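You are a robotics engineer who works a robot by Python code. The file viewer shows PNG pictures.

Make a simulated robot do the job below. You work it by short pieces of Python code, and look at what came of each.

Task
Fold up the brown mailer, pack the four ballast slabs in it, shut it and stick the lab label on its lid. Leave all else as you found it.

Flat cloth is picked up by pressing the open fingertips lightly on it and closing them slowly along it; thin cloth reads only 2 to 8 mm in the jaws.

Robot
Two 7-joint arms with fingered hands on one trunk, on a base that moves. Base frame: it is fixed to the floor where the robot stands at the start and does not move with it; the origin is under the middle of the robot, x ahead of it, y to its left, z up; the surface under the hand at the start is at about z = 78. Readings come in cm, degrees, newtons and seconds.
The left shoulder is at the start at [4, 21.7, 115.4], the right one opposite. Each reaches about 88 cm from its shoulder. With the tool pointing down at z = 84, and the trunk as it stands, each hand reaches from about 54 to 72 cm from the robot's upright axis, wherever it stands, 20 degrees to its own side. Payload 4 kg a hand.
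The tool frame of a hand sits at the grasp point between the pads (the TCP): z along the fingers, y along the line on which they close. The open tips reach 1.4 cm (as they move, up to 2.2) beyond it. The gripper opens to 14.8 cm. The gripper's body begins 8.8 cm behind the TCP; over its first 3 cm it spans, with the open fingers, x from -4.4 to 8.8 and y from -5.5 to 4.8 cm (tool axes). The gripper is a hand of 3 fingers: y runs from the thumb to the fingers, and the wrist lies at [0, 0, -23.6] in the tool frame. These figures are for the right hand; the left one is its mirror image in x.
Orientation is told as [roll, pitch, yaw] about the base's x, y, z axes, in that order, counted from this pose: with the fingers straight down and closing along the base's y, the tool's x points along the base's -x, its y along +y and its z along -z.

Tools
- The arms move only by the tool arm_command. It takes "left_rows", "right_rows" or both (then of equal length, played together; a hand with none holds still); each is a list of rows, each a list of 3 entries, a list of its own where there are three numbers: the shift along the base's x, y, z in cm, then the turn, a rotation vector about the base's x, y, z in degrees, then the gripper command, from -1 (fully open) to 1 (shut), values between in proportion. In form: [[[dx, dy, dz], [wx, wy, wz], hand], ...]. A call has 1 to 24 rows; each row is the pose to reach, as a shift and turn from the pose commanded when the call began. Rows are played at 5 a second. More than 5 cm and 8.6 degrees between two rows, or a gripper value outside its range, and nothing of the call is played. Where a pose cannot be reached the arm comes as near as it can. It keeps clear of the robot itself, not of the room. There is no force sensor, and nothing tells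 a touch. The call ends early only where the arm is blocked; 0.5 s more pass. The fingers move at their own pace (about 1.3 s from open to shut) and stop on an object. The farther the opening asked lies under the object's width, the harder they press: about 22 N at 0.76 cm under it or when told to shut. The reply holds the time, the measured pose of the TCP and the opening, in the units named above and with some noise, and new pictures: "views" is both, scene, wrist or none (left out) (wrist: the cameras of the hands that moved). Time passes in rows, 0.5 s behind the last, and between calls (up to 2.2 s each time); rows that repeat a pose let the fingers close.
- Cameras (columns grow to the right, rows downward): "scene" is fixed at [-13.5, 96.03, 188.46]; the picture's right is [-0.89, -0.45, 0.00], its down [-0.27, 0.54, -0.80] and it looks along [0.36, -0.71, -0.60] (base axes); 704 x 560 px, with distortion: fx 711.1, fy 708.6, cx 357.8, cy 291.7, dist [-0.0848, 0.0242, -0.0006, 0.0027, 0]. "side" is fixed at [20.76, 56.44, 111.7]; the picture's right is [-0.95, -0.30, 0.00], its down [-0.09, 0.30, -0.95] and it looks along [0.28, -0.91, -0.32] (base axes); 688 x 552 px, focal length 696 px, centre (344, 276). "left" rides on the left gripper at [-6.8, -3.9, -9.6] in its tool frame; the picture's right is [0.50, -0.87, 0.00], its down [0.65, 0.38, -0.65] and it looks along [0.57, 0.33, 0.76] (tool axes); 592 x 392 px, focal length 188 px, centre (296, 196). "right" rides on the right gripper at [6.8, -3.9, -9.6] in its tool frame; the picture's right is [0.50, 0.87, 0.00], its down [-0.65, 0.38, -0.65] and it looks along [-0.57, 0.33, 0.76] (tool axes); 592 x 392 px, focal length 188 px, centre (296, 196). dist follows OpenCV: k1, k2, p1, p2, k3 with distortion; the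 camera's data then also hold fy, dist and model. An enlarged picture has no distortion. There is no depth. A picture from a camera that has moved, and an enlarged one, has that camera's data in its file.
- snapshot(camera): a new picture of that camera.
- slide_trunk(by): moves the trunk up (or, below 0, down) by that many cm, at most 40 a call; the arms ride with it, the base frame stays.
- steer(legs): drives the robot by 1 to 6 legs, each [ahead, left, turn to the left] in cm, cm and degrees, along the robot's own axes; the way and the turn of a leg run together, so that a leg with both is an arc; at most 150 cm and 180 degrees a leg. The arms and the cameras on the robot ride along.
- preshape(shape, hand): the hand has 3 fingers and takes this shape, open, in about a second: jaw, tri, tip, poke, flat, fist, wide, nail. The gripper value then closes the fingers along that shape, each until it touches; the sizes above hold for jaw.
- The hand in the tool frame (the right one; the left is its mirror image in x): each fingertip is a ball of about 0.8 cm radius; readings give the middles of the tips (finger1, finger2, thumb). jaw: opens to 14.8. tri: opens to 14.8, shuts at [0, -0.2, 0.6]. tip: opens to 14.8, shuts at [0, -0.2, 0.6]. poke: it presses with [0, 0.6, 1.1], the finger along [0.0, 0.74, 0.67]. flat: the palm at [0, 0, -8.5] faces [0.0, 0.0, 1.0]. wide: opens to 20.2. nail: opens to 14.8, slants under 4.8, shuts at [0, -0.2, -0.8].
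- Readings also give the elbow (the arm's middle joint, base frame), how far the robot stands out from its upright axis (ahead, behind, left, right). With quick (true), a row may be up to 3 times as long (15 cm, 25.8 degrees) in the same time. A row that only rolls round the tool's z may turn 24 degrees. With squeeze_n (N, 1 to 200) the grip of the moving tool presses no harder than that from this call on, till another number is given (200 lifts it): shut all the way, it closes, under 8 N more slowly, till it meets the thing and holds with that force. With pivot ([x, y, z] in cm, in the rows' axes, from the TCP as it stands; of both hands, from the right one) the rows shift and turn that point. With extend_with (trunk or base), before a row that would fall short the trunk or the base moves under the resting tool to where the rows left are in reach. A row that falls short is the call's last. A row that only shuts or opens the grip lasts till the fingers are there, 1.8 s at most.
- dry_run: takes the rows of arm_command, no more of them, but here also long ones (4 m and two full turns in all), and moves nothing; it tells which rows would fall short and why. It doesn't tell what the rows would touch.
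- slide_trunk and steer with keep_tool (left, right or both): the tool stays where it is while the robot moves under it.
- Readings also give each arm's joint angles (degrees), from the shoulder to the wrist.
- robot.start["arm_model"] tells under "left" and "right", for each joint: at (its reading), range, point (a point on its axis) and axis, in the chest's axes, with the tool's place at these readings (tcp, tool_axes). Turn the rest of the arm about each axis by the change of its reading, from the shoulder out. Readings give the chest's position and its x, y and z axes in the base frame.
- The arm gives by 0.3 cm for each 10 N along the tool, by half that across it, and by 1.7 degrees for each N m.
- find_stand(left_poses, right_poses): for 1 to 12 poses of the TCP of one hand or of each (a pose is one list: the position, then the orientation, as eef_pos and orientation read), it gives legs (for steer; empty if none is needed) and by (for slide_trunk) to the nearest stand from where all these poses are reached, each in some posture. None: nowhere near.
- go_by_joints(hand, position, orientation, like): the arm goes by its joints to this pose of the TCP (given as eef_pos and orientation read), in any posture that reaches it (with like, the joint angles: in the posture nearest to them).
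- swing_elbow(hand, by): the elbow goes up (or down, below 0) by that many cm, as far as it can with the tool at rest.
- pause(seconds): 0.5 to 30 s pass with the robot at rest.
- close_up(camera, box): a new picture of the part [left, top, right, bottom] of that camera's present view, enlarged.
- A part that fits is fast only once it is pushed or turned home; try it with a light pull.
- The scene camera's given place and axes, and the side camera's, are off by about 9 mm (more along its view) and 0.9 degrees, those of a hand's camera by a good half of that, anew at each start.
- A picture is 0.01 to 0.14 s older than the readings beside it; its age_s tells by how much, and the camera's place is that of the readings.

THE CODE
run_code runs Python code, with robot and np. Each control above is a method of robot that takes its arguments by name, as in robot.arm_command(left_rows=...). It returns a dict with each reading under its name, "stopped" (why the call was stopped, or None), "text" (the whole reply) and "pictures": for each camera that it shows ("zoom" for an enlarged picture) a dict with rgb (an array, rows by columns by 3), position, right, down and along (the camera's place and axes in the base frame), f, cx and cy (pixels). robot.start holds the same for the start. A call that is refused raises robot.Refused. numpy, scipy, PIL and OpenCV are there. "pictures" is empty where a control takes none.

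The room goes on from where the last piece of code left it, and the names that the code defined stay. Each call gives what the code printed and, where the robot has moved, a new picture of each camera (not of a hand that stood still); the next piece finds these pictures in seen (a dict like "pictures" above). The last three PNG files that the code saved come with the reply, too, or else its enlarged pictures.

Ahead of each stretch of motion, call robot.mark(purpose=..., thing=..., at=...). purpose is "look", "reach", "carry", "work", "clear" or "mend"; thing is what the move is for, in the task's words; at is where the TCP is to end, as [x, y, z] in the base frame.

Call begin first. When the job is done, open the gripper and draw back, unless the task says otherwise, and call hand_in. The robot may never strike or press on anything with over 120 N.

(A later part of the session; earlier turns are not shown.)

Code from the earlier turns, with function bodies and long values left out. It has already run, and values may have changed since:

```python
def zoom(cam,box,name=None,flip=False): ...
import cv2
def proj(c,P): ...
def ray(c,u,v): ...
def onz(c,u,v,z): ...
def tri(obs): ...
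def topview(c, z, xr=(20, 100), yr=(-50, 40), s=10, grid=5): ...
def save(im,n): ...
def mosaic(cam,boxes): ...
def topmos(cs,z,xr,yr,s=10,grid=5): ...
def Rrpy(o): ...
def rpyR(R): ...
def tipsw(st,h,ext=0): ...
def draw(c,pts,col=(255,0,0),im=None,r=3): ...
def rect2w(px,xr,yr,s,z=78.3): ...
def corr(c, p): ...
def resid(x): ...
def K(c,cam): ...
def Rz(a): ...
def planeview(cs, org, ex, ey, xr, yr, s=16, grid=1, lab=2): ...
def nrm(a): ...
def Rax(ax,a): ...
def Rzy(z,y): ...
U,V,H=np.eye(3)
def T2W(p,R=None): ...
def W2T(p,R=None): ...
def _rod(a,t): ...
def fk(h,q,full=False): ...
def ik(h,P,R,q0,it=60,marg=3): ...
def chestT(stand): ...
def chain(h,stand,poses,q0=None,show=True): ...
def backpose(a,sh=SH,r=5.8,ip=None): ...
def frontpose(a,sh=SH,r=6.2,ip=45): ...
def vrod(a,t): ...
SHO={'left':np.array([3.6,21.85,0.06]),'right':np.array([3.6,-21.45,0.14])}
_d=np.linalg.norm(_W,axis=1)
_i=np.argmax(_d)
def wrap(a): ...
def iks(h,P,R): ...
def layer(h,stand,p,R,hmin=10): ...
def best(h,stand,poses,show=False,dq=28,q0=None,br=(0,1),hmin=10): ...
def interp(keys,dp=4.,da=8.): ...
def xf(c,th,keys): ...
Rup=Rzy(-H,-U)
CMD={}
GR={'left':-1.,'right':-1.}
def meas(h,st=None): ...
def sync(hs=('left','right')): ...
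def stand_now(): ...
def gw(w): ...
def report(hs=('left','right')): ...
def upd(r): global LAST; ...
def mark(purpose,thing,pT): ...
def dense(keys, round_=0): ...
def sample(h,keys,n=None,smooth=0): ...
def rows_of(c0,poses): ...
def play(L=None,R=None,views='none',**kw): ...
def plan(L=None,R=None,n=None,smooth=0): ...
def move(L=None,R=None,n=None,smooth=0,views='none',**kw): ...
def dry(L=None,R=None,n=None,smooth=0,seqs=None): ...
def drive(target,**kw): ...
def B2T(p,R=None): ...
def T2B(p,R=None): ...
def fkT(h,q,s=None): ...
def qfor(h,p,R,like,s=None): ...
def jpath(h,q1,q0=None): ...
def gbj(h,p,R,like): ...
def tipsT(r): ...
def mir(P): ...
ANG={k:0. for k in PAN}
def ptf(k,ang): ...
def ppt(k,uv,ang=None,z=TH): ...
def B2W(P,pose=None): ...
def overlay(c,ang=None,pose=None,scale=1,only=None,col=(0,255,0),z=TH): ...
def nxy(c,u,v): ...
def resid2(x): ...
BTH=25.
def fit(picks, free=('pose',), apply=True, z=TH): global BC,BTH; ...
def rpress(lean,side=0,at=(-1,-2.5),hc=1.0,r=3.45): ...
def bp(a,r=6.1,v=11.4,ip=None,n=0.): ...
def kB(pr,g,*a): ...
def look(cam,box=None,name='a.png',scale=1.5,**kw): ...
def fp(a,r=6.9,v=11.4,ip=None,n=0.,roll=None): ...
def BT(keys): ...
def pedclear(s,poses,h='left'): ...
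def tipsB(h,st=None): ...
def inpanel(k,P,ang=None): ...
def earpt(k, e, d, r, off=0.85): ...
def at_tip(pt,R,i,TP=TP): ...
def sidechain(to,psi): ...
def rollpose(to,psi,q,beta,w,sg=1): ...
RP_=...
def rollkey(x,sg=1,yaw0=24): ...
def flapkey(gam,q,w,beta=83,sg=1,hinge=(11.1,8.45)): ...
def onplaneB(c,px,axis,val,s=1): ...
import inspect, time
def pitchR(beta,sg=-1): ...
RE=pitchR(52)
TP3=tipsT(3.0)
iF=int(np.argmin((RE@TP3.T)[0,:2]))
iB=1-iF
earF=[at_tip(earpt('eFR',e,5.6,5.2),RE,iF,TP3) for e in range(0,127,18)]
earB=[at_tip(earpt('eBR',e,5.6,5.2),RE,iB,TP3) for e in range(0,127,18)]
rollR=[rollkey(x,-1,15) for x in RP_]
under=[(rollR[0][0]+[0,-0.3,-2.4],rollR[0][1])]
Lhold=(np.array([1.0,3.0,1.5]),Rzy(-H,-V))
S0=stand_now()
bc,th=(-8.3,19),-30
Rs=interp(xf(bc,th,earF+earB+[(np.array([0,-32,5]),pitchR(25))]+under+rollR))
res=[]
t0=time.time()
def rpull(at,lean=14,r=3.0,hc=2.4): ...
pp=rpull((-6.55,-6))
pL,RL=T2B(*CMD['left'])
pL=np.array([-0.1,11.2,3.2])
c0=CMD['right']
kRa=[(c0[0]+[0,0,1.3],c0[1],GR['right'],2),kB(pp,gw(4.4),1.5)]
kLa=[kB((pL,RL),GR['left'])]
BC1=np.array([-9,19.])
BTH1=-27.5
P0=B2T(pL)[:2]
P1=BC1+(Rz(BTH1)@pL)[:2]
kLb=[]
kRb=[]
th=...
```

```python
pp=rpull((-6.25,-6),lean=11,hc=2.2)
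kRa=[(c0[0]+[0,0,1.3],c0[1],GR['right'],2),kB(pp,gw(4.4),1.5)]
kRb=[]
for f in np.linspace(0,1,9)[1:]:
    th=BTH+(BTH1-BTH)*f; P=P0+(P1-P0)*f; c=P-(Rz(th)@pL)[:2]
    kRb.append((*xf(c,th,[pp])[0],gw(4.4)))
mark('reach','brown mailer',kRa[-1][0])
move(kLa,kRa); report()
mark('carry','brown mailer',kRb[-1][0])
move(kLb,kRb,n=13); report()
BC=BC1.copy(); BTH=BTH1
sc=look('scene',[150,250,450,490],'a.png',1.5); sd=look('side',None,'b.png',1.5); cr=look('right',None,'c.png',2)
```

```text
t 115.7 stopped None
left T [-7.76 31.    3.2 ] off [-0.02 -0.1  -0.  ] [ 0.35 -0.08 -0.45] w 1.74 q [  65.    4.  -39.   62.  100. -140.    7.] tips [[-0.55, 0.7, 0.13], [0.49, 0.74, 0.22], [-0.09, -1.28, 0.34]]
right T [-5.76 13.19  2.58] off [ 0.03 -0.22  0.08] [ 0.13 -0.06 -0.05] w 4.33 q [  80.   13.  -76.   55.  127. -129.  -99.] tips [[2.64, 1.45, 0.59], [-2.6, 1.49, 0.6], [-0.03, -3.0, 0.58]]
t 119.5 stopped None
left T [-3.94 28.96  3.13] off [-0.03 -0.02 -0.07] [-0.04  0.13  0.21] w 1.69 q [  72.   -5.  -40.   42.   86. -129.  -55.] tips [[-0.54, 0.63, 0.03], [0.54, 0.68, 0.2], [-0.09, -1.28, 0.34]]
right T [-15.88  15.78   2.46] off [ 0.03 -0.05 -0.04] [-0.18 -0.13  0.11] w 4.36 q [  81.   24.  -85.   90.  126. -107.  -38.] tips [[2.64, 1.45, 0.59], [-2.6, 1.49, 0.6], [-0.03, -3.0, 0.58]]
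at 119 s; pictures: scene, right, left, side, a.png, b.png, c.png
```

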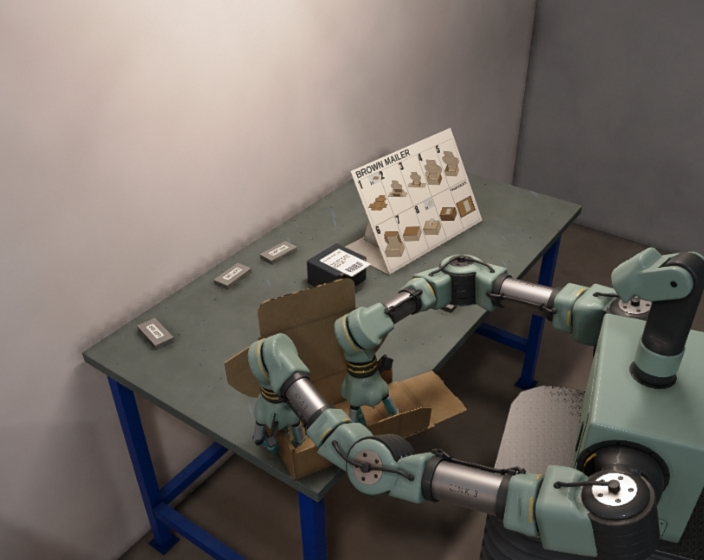

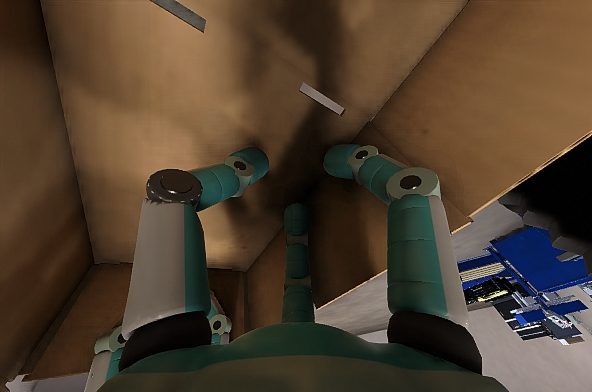

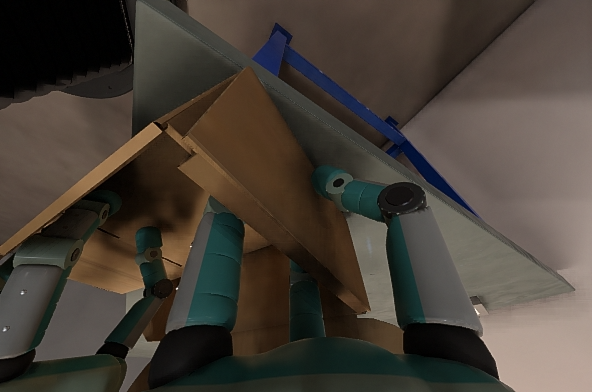

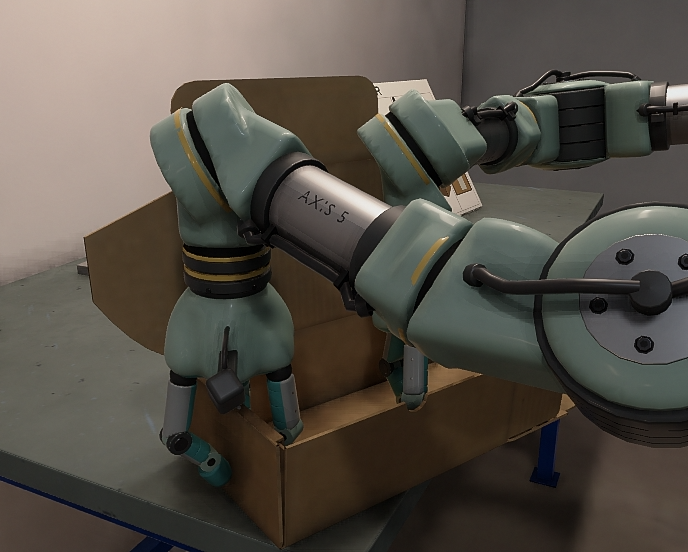

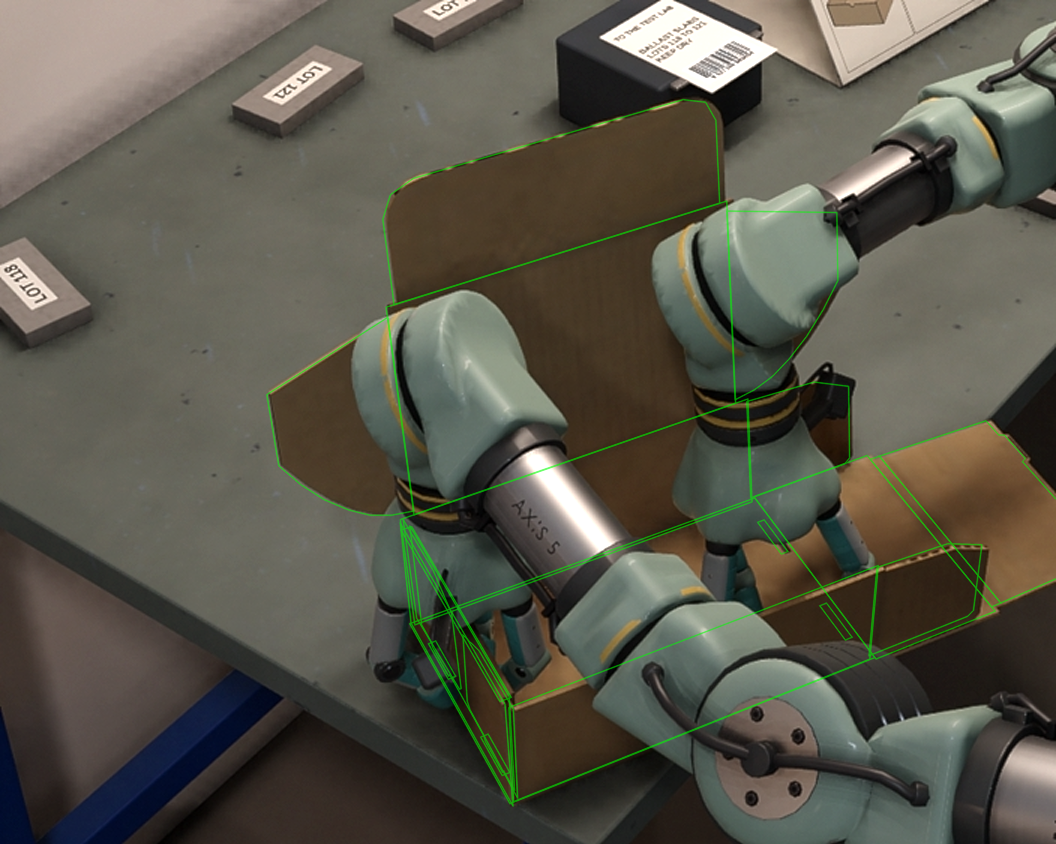

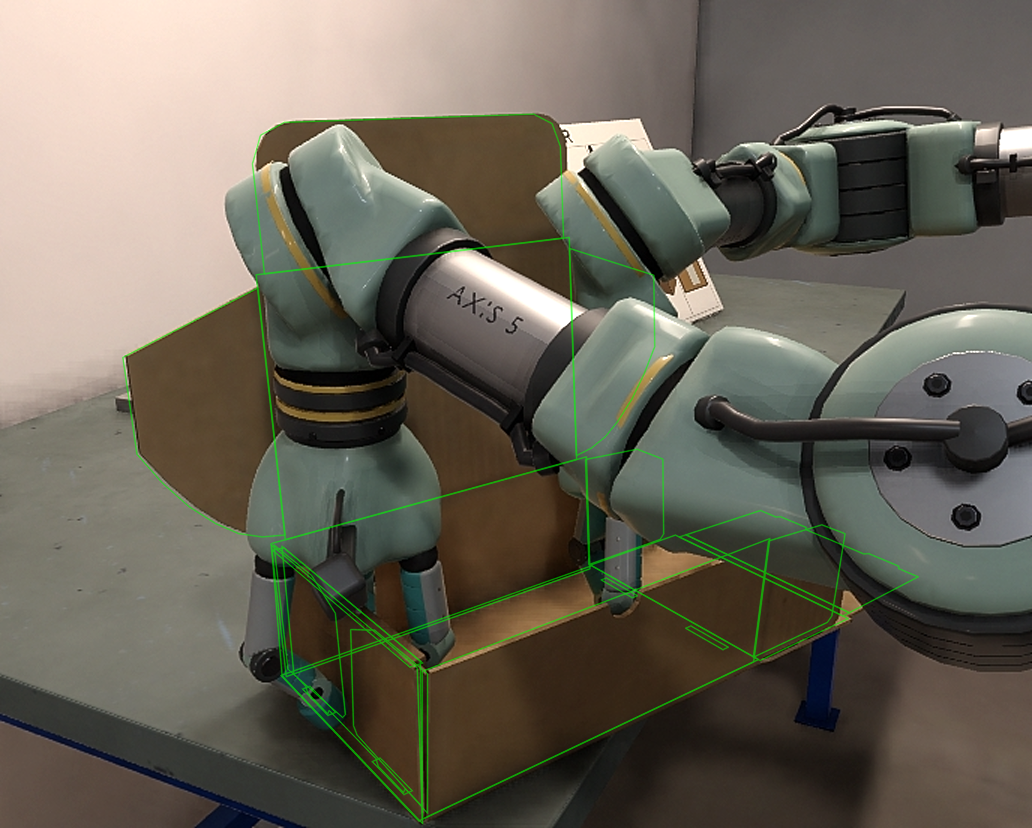

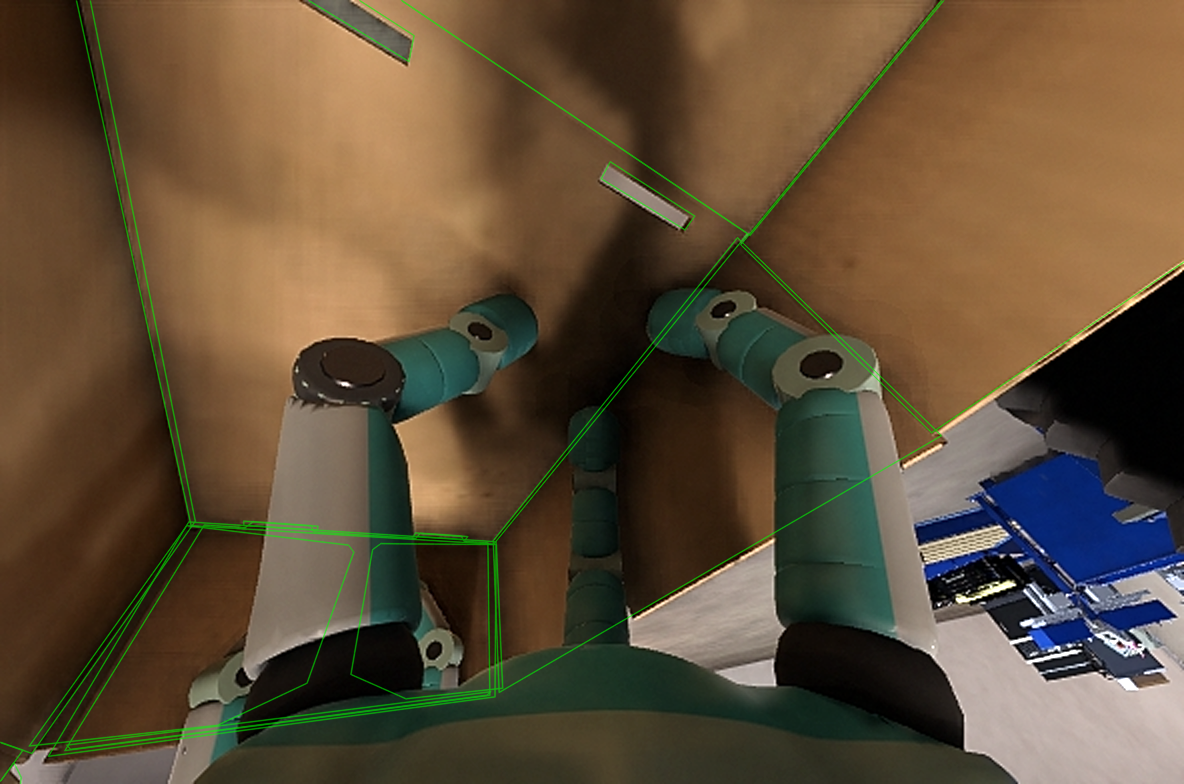

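```python
pLn,RLn=T2B(*CMD['left']); print(pLn,RLn[:,2])
Rh=Rzy(-H,-V)
mark('clear','brown mailer',B2T([0,11,11.2]))
l=[(CMD['left'][0],CMD['left'][1],gw(3.6)),(*B2T([-0.1,11.1,3.8],RLn),gw(3.6)),(*B2T([-0.1,11.1,5.2],RLn),gw(3.6))]
play(l); report(['left'])
cr=look('right',[0,230,300,392],'c.png',1.6); z=zoom('right',[60,245,270,384]); save(np.clip(cv2.resize(z['rgb'],None,fx=2,fy=2,interpolation=cv2.INTER_CUBIC)*2.5,0,255).astype(np.uint8),'b.png')
```

```text
[-0.1 11.2  3.2] [ 0.05 -0.02 -1.  ]
t 121.4 stopped None
left T [-4.1  28.83  5.3 ] off [-0.13 -0.07  0.1 ] [-0.04  0.13  0.21] w 3.57 q [  74.   -5.  -39.   43.   89. -133.  -52.] tips [[-2.19, 1.34, 0.63], [2.23, 1.29, 0.55], [-0.01, -2.4, 0.66]]
at 121 s; pictures: scene, left, side, c.png, b.png
```

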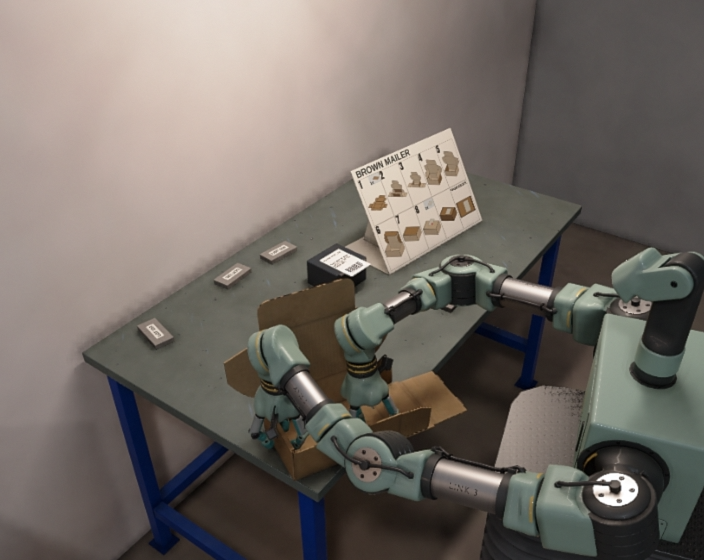

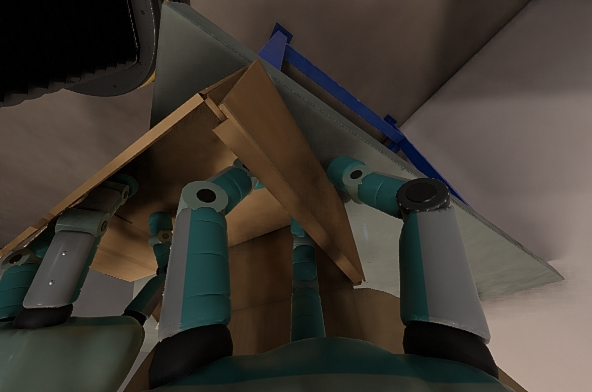

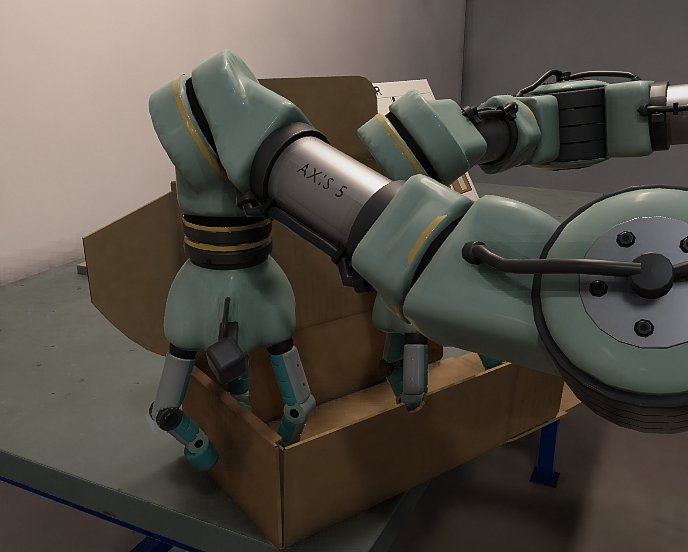

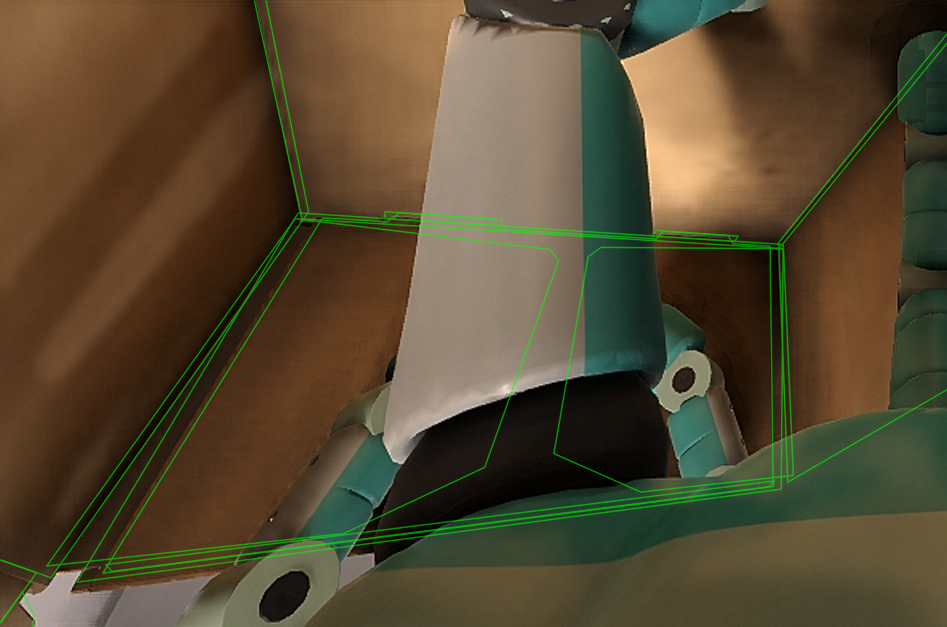

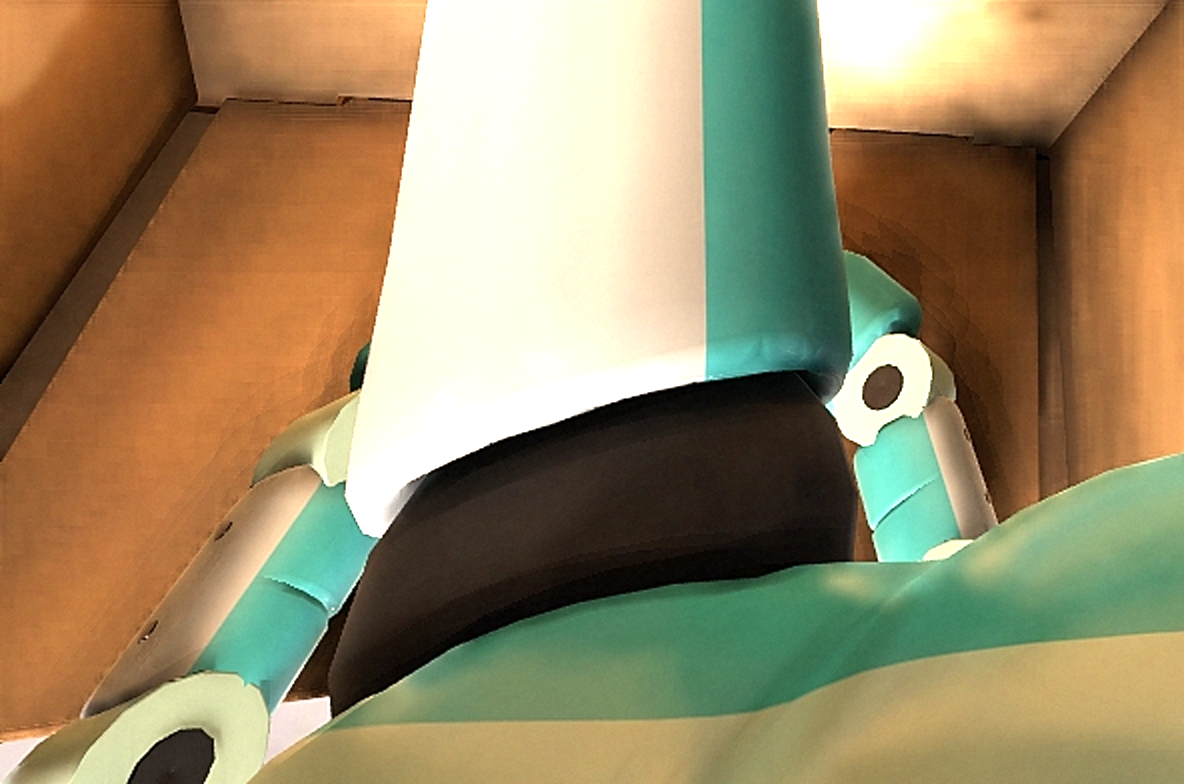

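```python
S0=stand_now(); S1=[-66,26,-12,S0[3]]
def ride(pR,Sa,Sb):
    p,R=pR; Q=Rz(Sb[2]-Sa[2]); return np.r_[Sb[:2],0]+Q@(np.asarray(p)-np.r_[Sa[:2],0]),Q@R
tR=ride(B2T([-6.3,-19,12.5],RE),S1,S0); print(T2B(*tR)[0])
pR,RR_=T2B(*CMD['right'])
kR=[kB((pR+[1.6,-2.5,4.5],RR_),gw(4.4)),(*tR,gw(4.4))]
kL=[kB(([-0.1,11.1,11],RLn),gw(3.6),1.3),kB(([0.3,7,11.4],Rh),gw(2.8),1.5),kB(([0.8,3.2,8.5],Rh),gw(1.5),1.5),kB(([0.8,3,2.9],Rh),gw(1.5),1.3)]
l,r=plan(kL,kR,smooth=0.6)
for a,b in zip(l,r): print(np.round(T2B(a[0]),1),np.round(T2B(b[0]),1),np.round(T2B(b[0],b[1])[1][:,2],2))
dry(seqs=(l,r))
Rs=interp(xf(BC,BTH,earF+earB+[(np.array([0,-32,5]),pitchR(25))]+under+rollR))
print(best('right',S1,Rs,br=(1,),show=5),best('left',S1,xf(BC,BTH,[Lhold]),br=(1,),show=1))
```

```text
[ -4.17 -12.16  12.5 ]
[-0.1 11.1  6.3] [-4.  -7.   4.4] [-0.19 -0.   -0.98]
[-0.1 11.1  8.2] [-3.2 -8.4  6.9] [-0.2   0.01 -0.98]
[-0.1 10.9 10. ] [-3.2 -9.   7.7] [-0.24  0.06 -0.97]
[ 0. 10. 11.] [-3.3 -9.3  8.3] [-0.27  0.11 -0.96]
[ 0.2  8.4 11.2] [-3.4 -9.7  8.8] [-0.3   0.17 -0.94]
[ 0.3  6.9 11. ] [ -3.5 -10.1   9.4] [-0.31  0.23 -0.92]
[ 0.5  5.5 10.2] [ -3.7 -10.5   9.9] [-0.32  0.29 -0.9 ]
[0.7 4.2 9.2] [ -3.8 -10.8  10.5] [-0.33  0.35 -0.88]
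[0.8 3.4 7.7] [ -3.9 -11.2  11.1] [-0.32  0.41 -0.85]
[0.8 3.1 5.9] [ -4.  -11.6  11.6] [-0.31  0.47 -0.83]
[0.8 3.  4. ] [ -4.1 -12.   12.2] [-0.29  0.52 -0.8 ]
[0.8 3.  2.9] [ -4.2 -12.2  12.5] [-0.28  0.55 -0.79]
12 rows; every row is in reach
left fingertips at the last pose, as now bent (base frame): [[36.0, 7.1, 80.2], [39.6, 4.4, 80.2], [40.0, 8.8, 80.2]]
right fingertips at the last pose, as now bent (base frame): [[23.2, -0.5, 90.9], [28.3, -1.4, 90.9], [25.2, -4.4, 88.1]]
0 [-23.2   5.4   4.9] [  40.   37.  -32.  118.  109. -106.   15.] m 26 el [-50. -21.   9.]
5 [-15.2   6.5   5.2] [  50.   30.  -39.  100.  106. -102.    6.] m 44 el [-44. -18.  12.]
10 [-11.9  -0.5   4.8] [  51.   30.  -33.   86.  111. -107.   -6.] m 53 el [-44. -18.  13.]
15 [-15.6   6.7   5.3] [  48.   28.  -35.  101.  106. -107.    8.] m 43 el [-44. -17.  11.]
20 [-18.6   0.1   5.1] [ 35.  37. -22. 102. 114. -96. -11.] m 42 el [-52. -21.   8.]
25 [-23.3  -6.   -1.9] [  7.  35.  -1.  94. 127. -77. -52.] m 37 el [-65. -18.   2.]
30 [-22.   -3.2   4.7] [ 17.  50. -19. 109. 116. -59. -33.] m 35 el [-63. -25.   9.]
35 [-16.7   4.1  13.2] [ 65.  44. -53. 104. 117. -86.   3.] m 40 el [-46. -25.  21.]
40 [-13.3  10.7  10.6] [ 71.  29. -60.  96. 112. -97.  16.] m 48 el [-38. -18.  21.]
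45 [-13.2  10.9   6.9] [  83.   18.  -80.   83.  119. -110.   25.] m 41 el [-34. -12.  27.]
49 [-14.1   9.2   5.2] [  81.   21.  -80.   86.  117. -108.   24.] m 44 el [-35. -14.  26.]
0 [-6.7 21.2  1.5] [  84.   15.  -89.   68.  118. -105.  -20.] m 38 el [-21.  45.  27.]
27.961691031456766 37.99354873507178
at 121 s; pictures: scene, side
```

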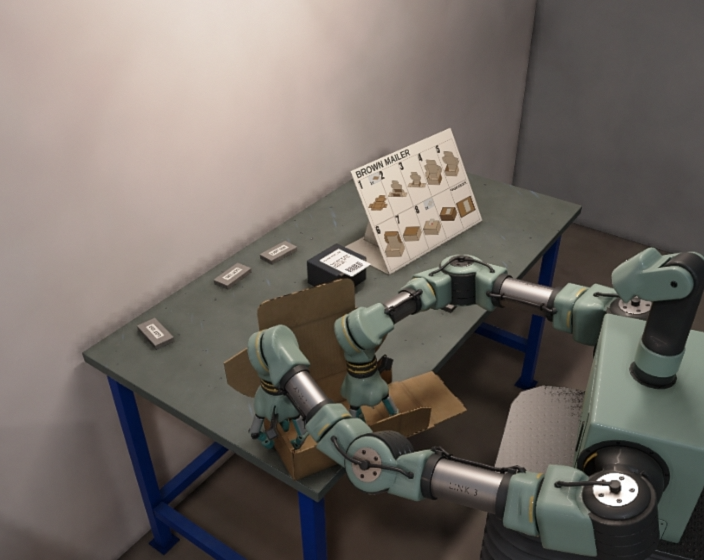

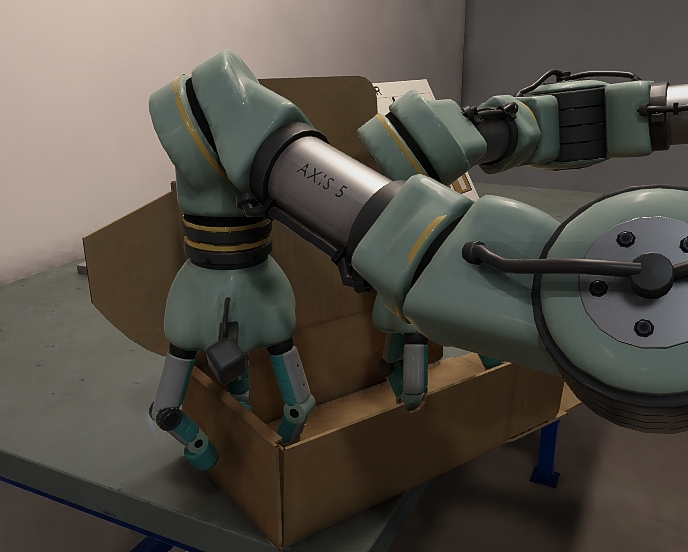

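```python
kR=[kB((pR+[2.0,-2.5,5.0],Rax(V,3)@Rz(-14)@Rup),gw(4.4)),(*tR,gw(4.4))]
mark('reach','brown mailer',kL[-1][0])
move(kL,kR,smooth=0.6); report()
r=drive(S1[:3],keep_tool='left'); sync(); report()
sc=look('scene',[150,250,450,490],'a.png',1.5); cl=look('left',None,'b.png',2); cr=look('right',None,'c.png',2)
```

```text
t 124.1 stopped None
left T [-6.97 21.22  2.86] off [-0.07 -0.08 -0.04] [-0.09  0.05 -0.09] w 1.44 q [  71.   -9.  -49.   49.   96. -135.  -38.] tips [[-1.31, 0.79, 0.57], [1.36, 0.73, 0.57], [0.01, -1.49, 0.56]]
right T [-18.31  10.14  12.35] off [ 0.   -0.   -0.15] [0.  0.  0.1] w 4.36 q [ 81.  54. -76. 121. 114. -71.  10.] tips [[2.64, 1.45, 0.59], [-2.6, 1.49, 0.6], [-0.03, -3.0, 0.58]]
[np.float64(-66.32488557758491), np.float64(25.787071834785564), np.float64(-11.887293295046845), 108.67] None
t 128.4 stopped None
left T [-7.2  21.19  3.06] off [0. 0. 0.] [0. 0. 0.] w 1.46 q [  69.   10.  -55.   70.  112. -141.   -3.] tips [[-1.31, 0.79, 0.57], [1.36, 0.73, 0.57], [0.01, -1.49, 0.56]]
right T [-23.55   4.98  12.39] off [0. 0. 0.] [0. 0. 0.] w 4.36 q [ 80.  54. -76. 121. 114. -71.  10.] tips [[2.64, 1.45, 0.59], [-2.6, 1.49, 0.6], [-0.03, -3.0, 0.58]]
at 128 s; pictures: scene, right, left, side, a.png, b.png, c.png
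```

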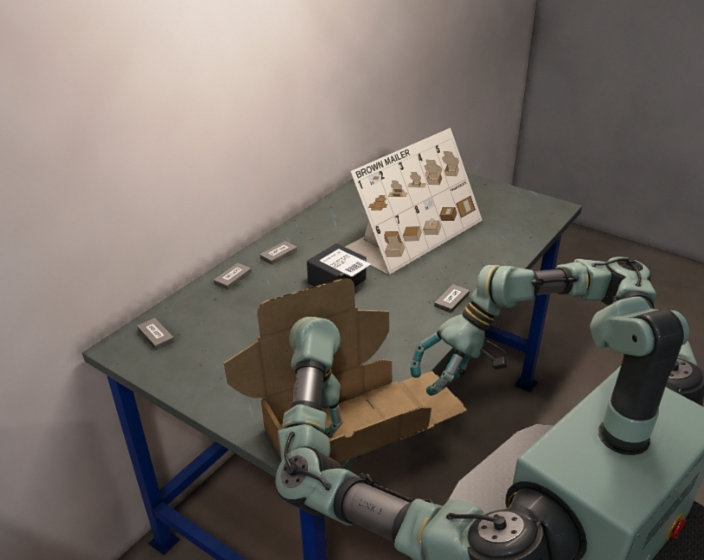

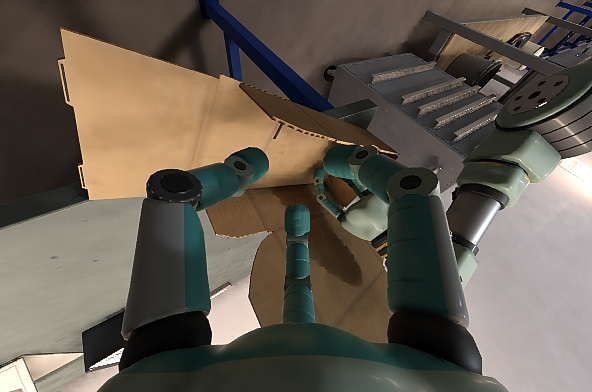

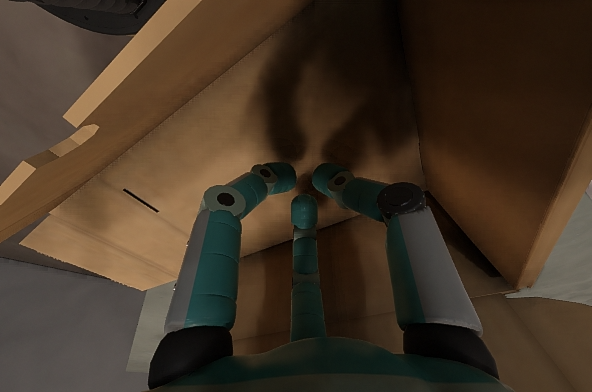

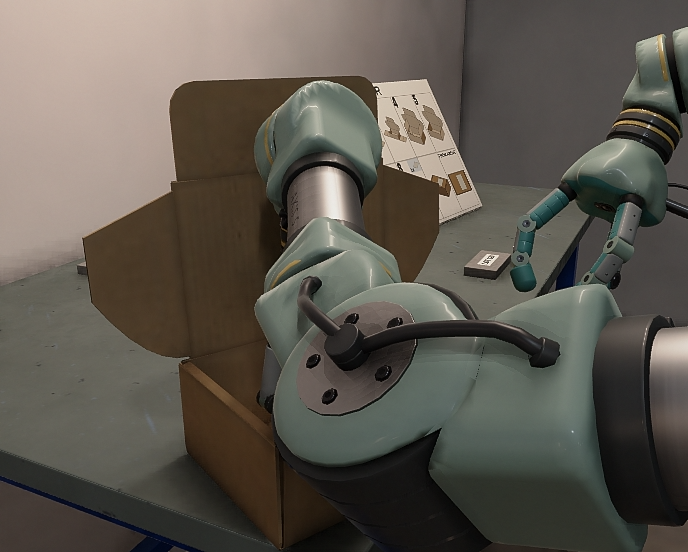

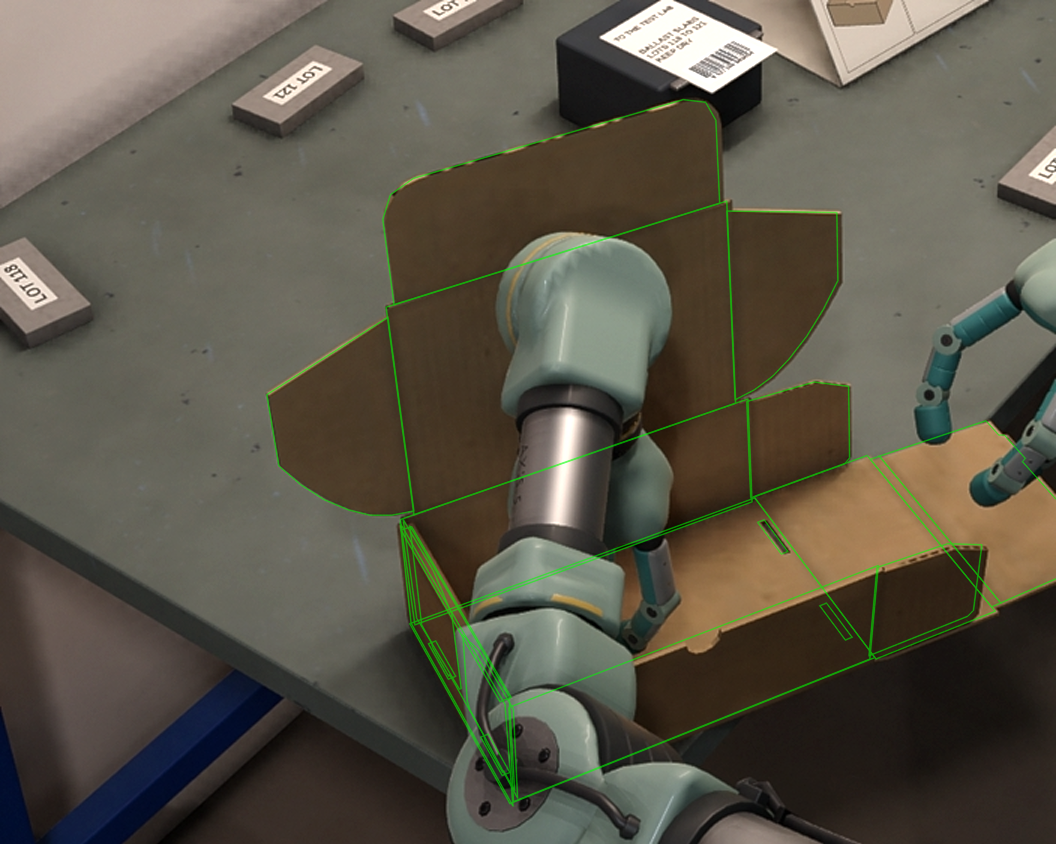

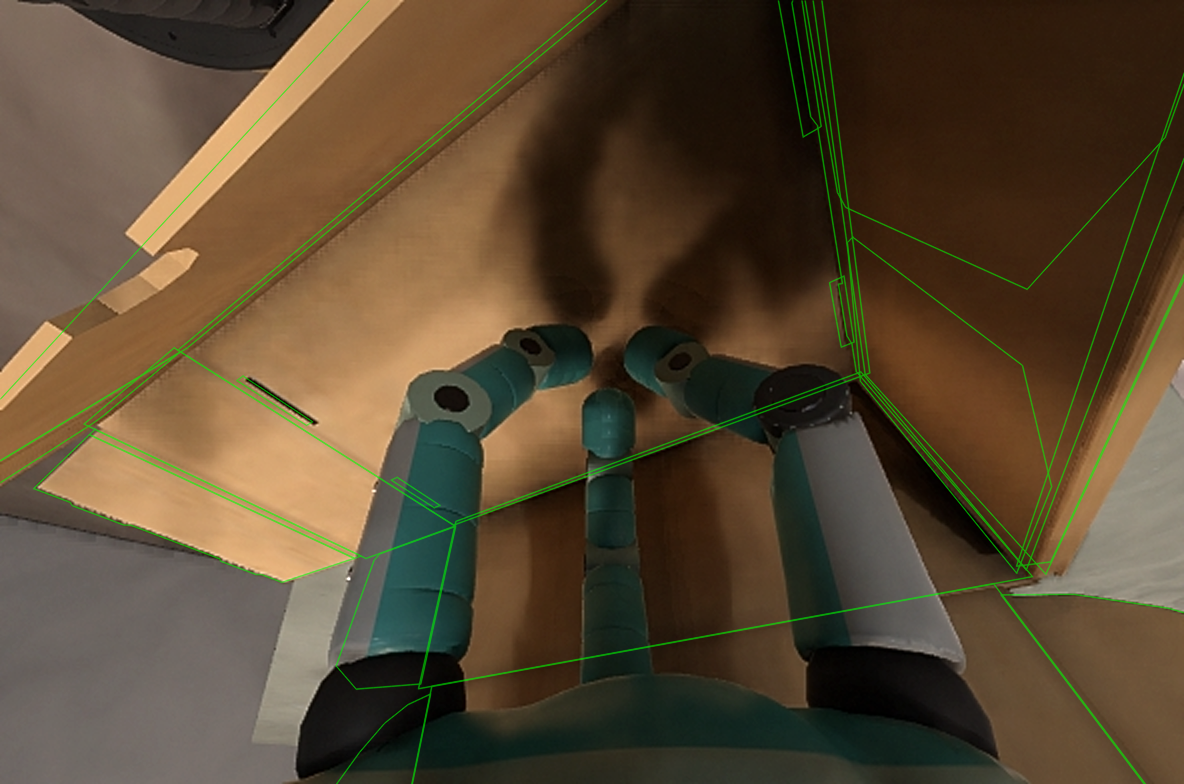

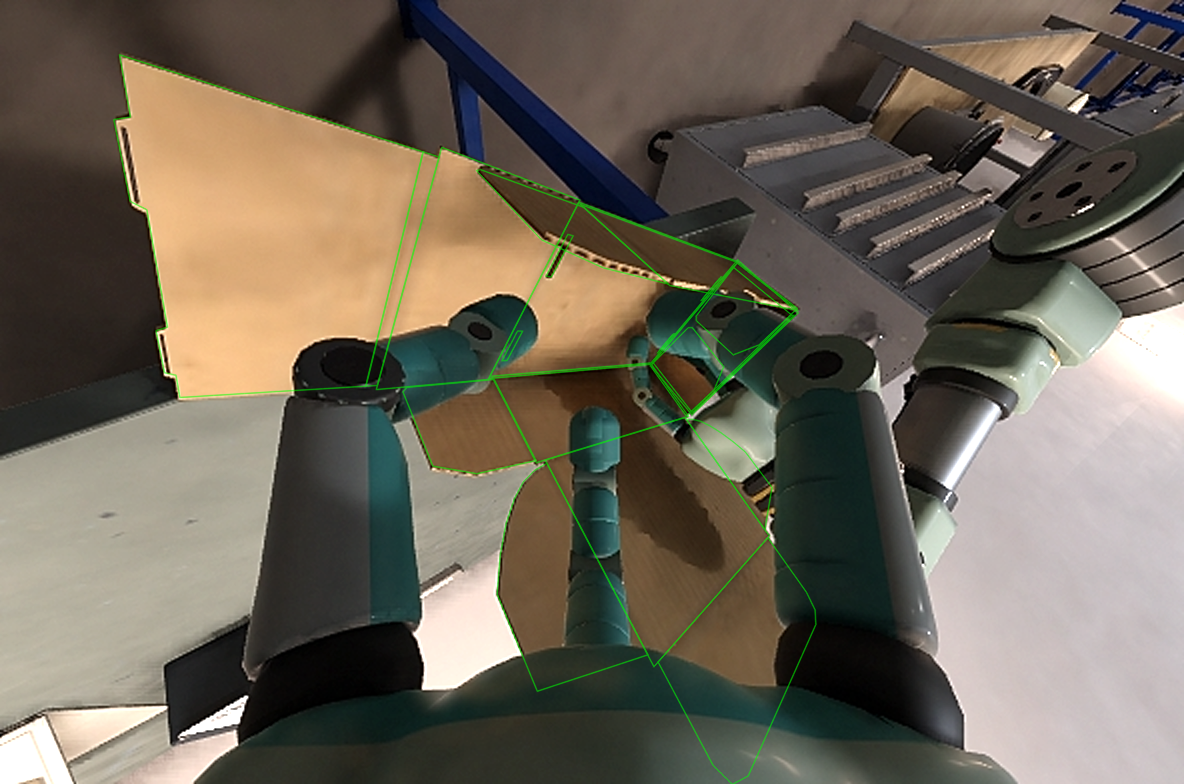

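```python
gR=gw(4.4); gL=gw(1.5)
LP=np.array([0.8,3.0,0.9])
kL=[kB(([0.8,3,2.0],Rh),gL,2),kB((LP,Rh),gL,7)]
pre=at_tip(earpt('eFR',0,5.6,5.2,1.45),RE,iF,TP3)
kR=[kB((pre[0]+[0,-0.3,3],RE),gR,1.3),kB(pre,gR,2)]
eF=[kB(at_tip(earpt('eFR',e,5.6,5.2),RE,iF,TP3),gR,2) for e in range(0,127,9)]
mark('reach','brown mailer',kR[-1][0])
move(kL,kR); report()
cr=look('right',None,'a.png',2)
mark('work','brown mailer',eF[-1][0])
move(R=eF); report()
ANG['eFR']=126
cl=look('left',None,'b.png',2); cr=look('right',None,'c.png',2)
```

```text
t 129.7 stopped None
left T [-6.79 21.28  1.81] off [ 0.11 -0.01  0.91] [ 0.09 -0.27  0.01] w 1.59 q [  67.    9.  -53.   68.  108. -139.   -7.] tips [[-1.29, 0.65, 0.5], [1.27, 0.67, 0.51], [0.02, -1.41, 0.5]]
right T [-23.64   5.82   4.93] off [0.06 0.14 0.11] [-0.09  0.05  0.11] w 4.36 q [ 70.  53. -78. 119. 102. -64.   6.] tips [[2.64, 1.45, 0.59], [-2.6, 1.49, 0.6], [-0.03, -3.0, 0.58]]
t 131.7 stopped None
left T [-6.75 21.28  1.84] off [ 0.15 -0.01  0.94] [ 0.13 -0.4   0.01] w 1.48 q [  67.    9.  -53.   69.  108. -140.   -6.] tips [[-1.41, 0.86, 0.6], [1.28, 0.82, 0.58], [0.02, -1.48, 0.59]]
right T [-14.09   9.84   5.37] off [-0.04  0.05  0.2 ] [ 0.04 -0.13  0.31] w 4.33 q [ 74.  38. -78. 100. 106. -67.   1.] tips [[2.43, 1.45, 0.65], [-2.6, 1.49, 0.6], [-0.03, -3.0, 0.58]]
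at 132 s; pictures: scene, right, left, side, a.png, b.png, c.png
```

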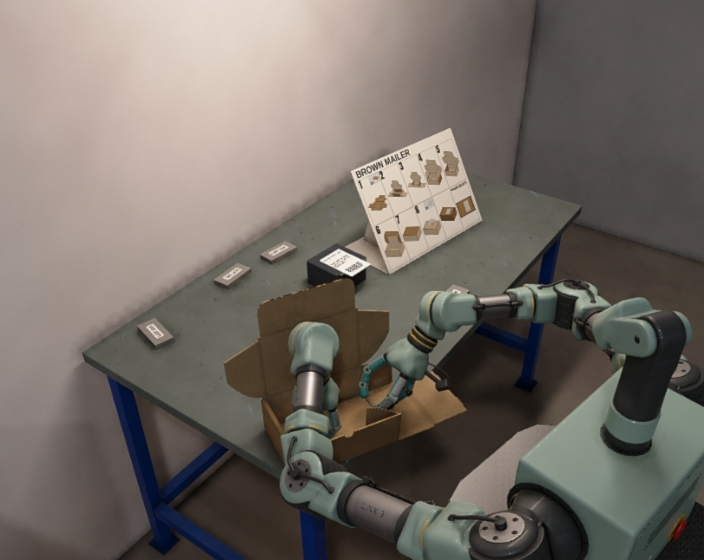

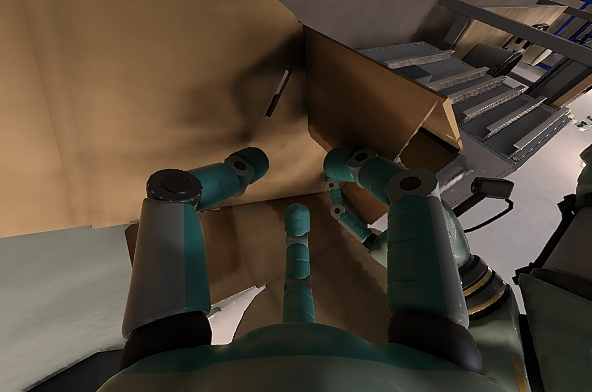

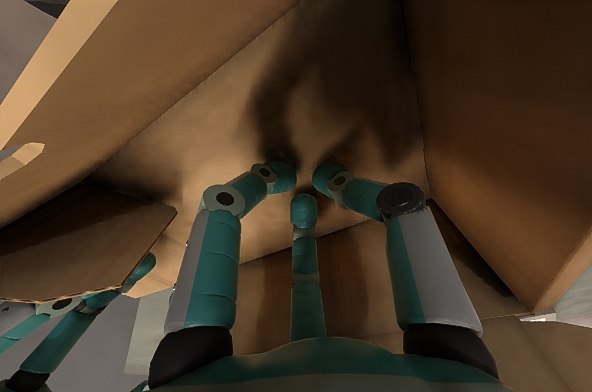

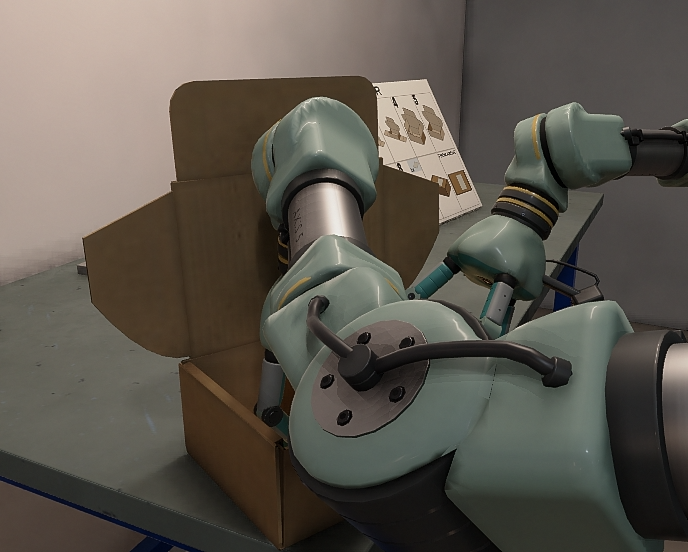

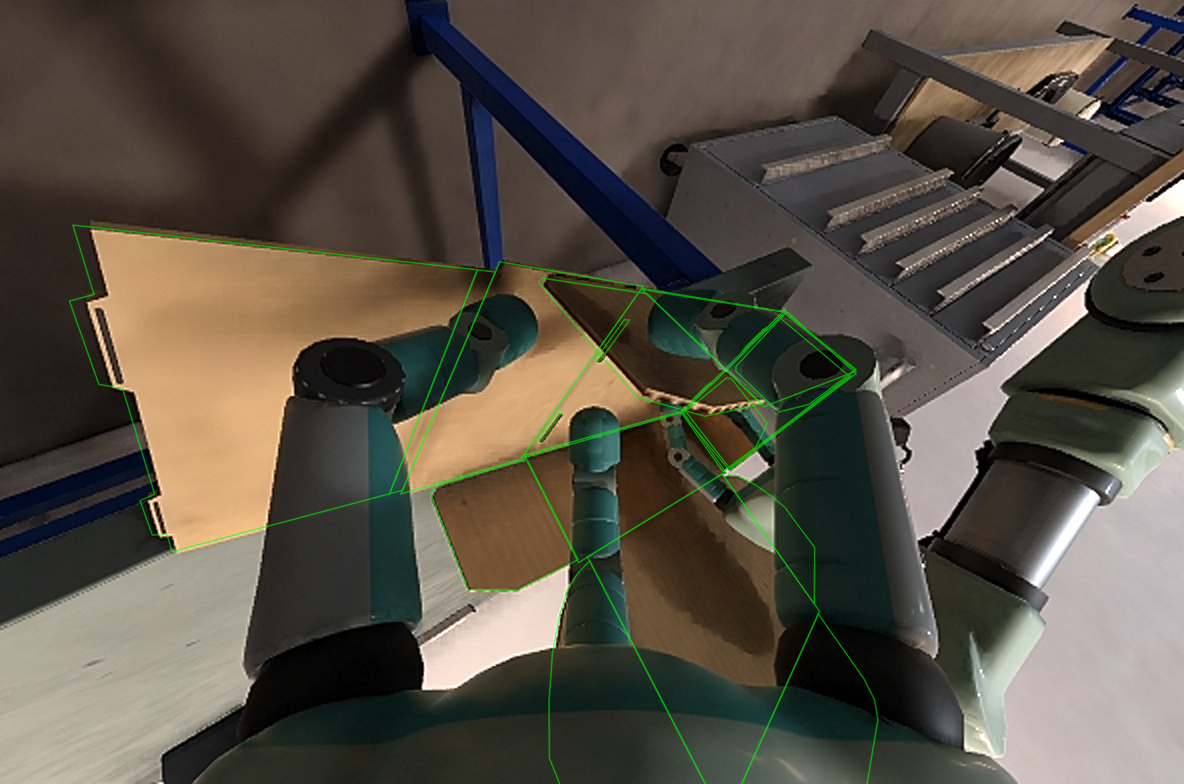

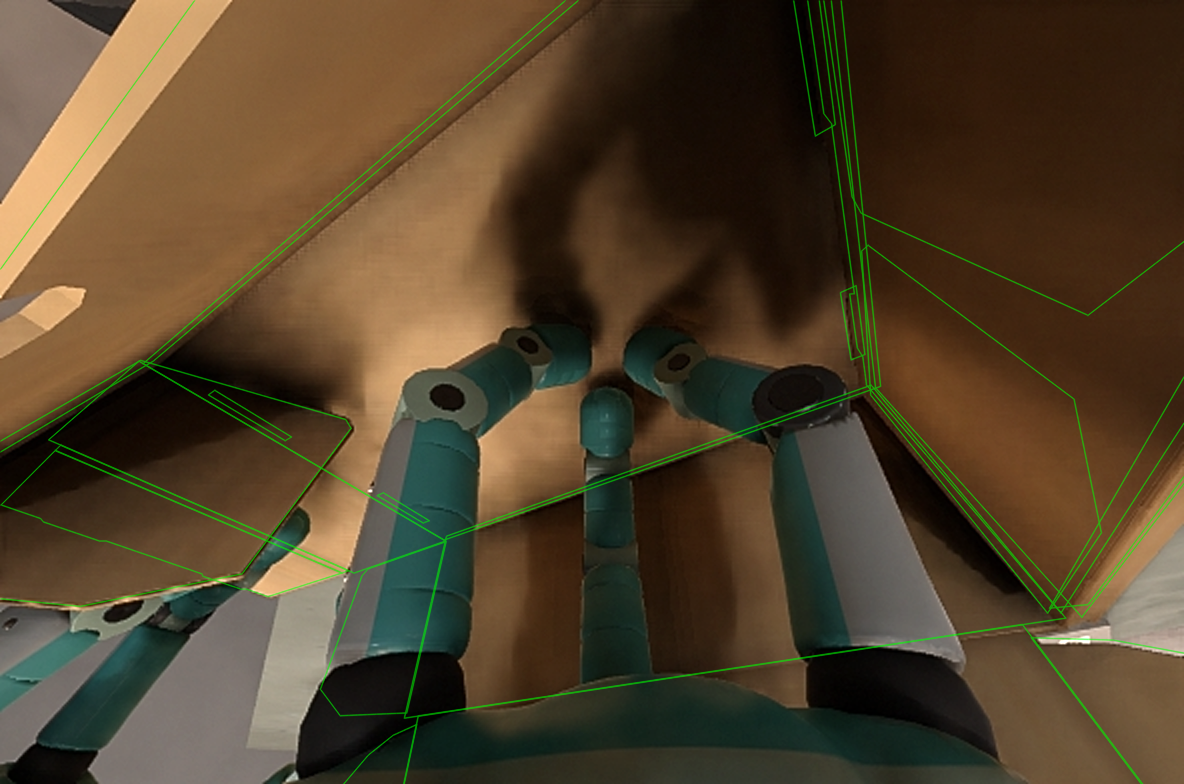

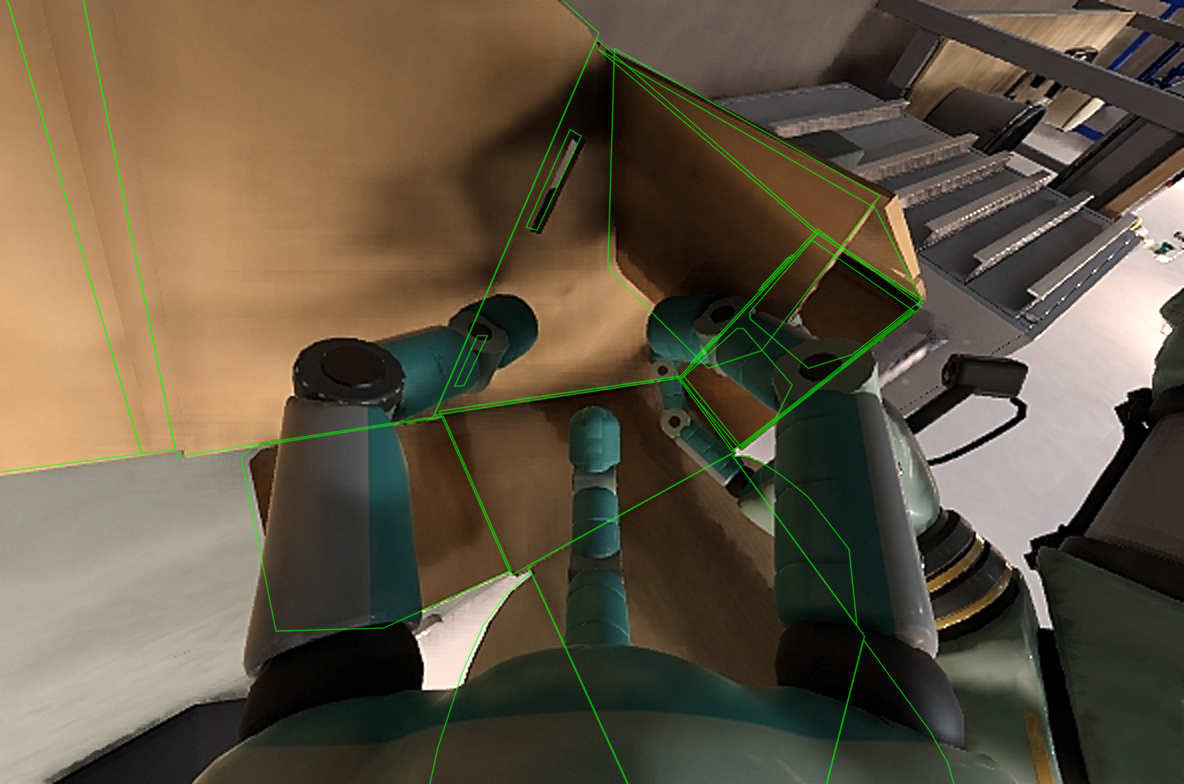

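```python
pre=at_tip(earpt('eBR',0,5.6,5.2,1.35),RE,iB,TP3); print(pre[0])
kb=[kB(at_tip(earpt('eFR',e,5.7,5.2,1.0),RE,iF,TP3),gR,1.3) for e in(105,85)]+[kB(([1.6,-19,5.2],RE),gR),kB(([3.6,-22.0,5.1],RE),gR,1.2),kB(([6.8,-22.1,5.0],RE),gR,1.6),kB(pre,gR,1.8)]
eB=[kB(at_tip(earpt('eBR',e,5.6,5.2),RE,iB,TP3),gR,2) for e in range(0,127,9)]
mark('reach','brown mailer',kb[-1][0])
move(R=kb,smooth=0.4); report(['right'])
ANG['eFR']=82; cr=look('right',None,'a.png',2)
print(inpanel('eBR',tipsB('right')))
```

```text
[  6.93 -18.6    4.78]
t 134.7 stopped None
right T [-11.41  -0.88   4.86] off [ 0.03 -0.18  0.08] [-0.05 -0.09  0.21] w 4.38 q [ 72.  43. -73.  85. 120. -73. -19.] tips [[2.66, 1.53, 0.59], [-2.6, 1.49, 0.6], [-0.03, -3.0, 0.58]]
[[ 12.54 -17.19   3.79]
 [ 12.93 -17.2   -1.45]
 [  9.99 -20.76   0.88]]
at 135 s; pictures: scene, right, side, a.png
```

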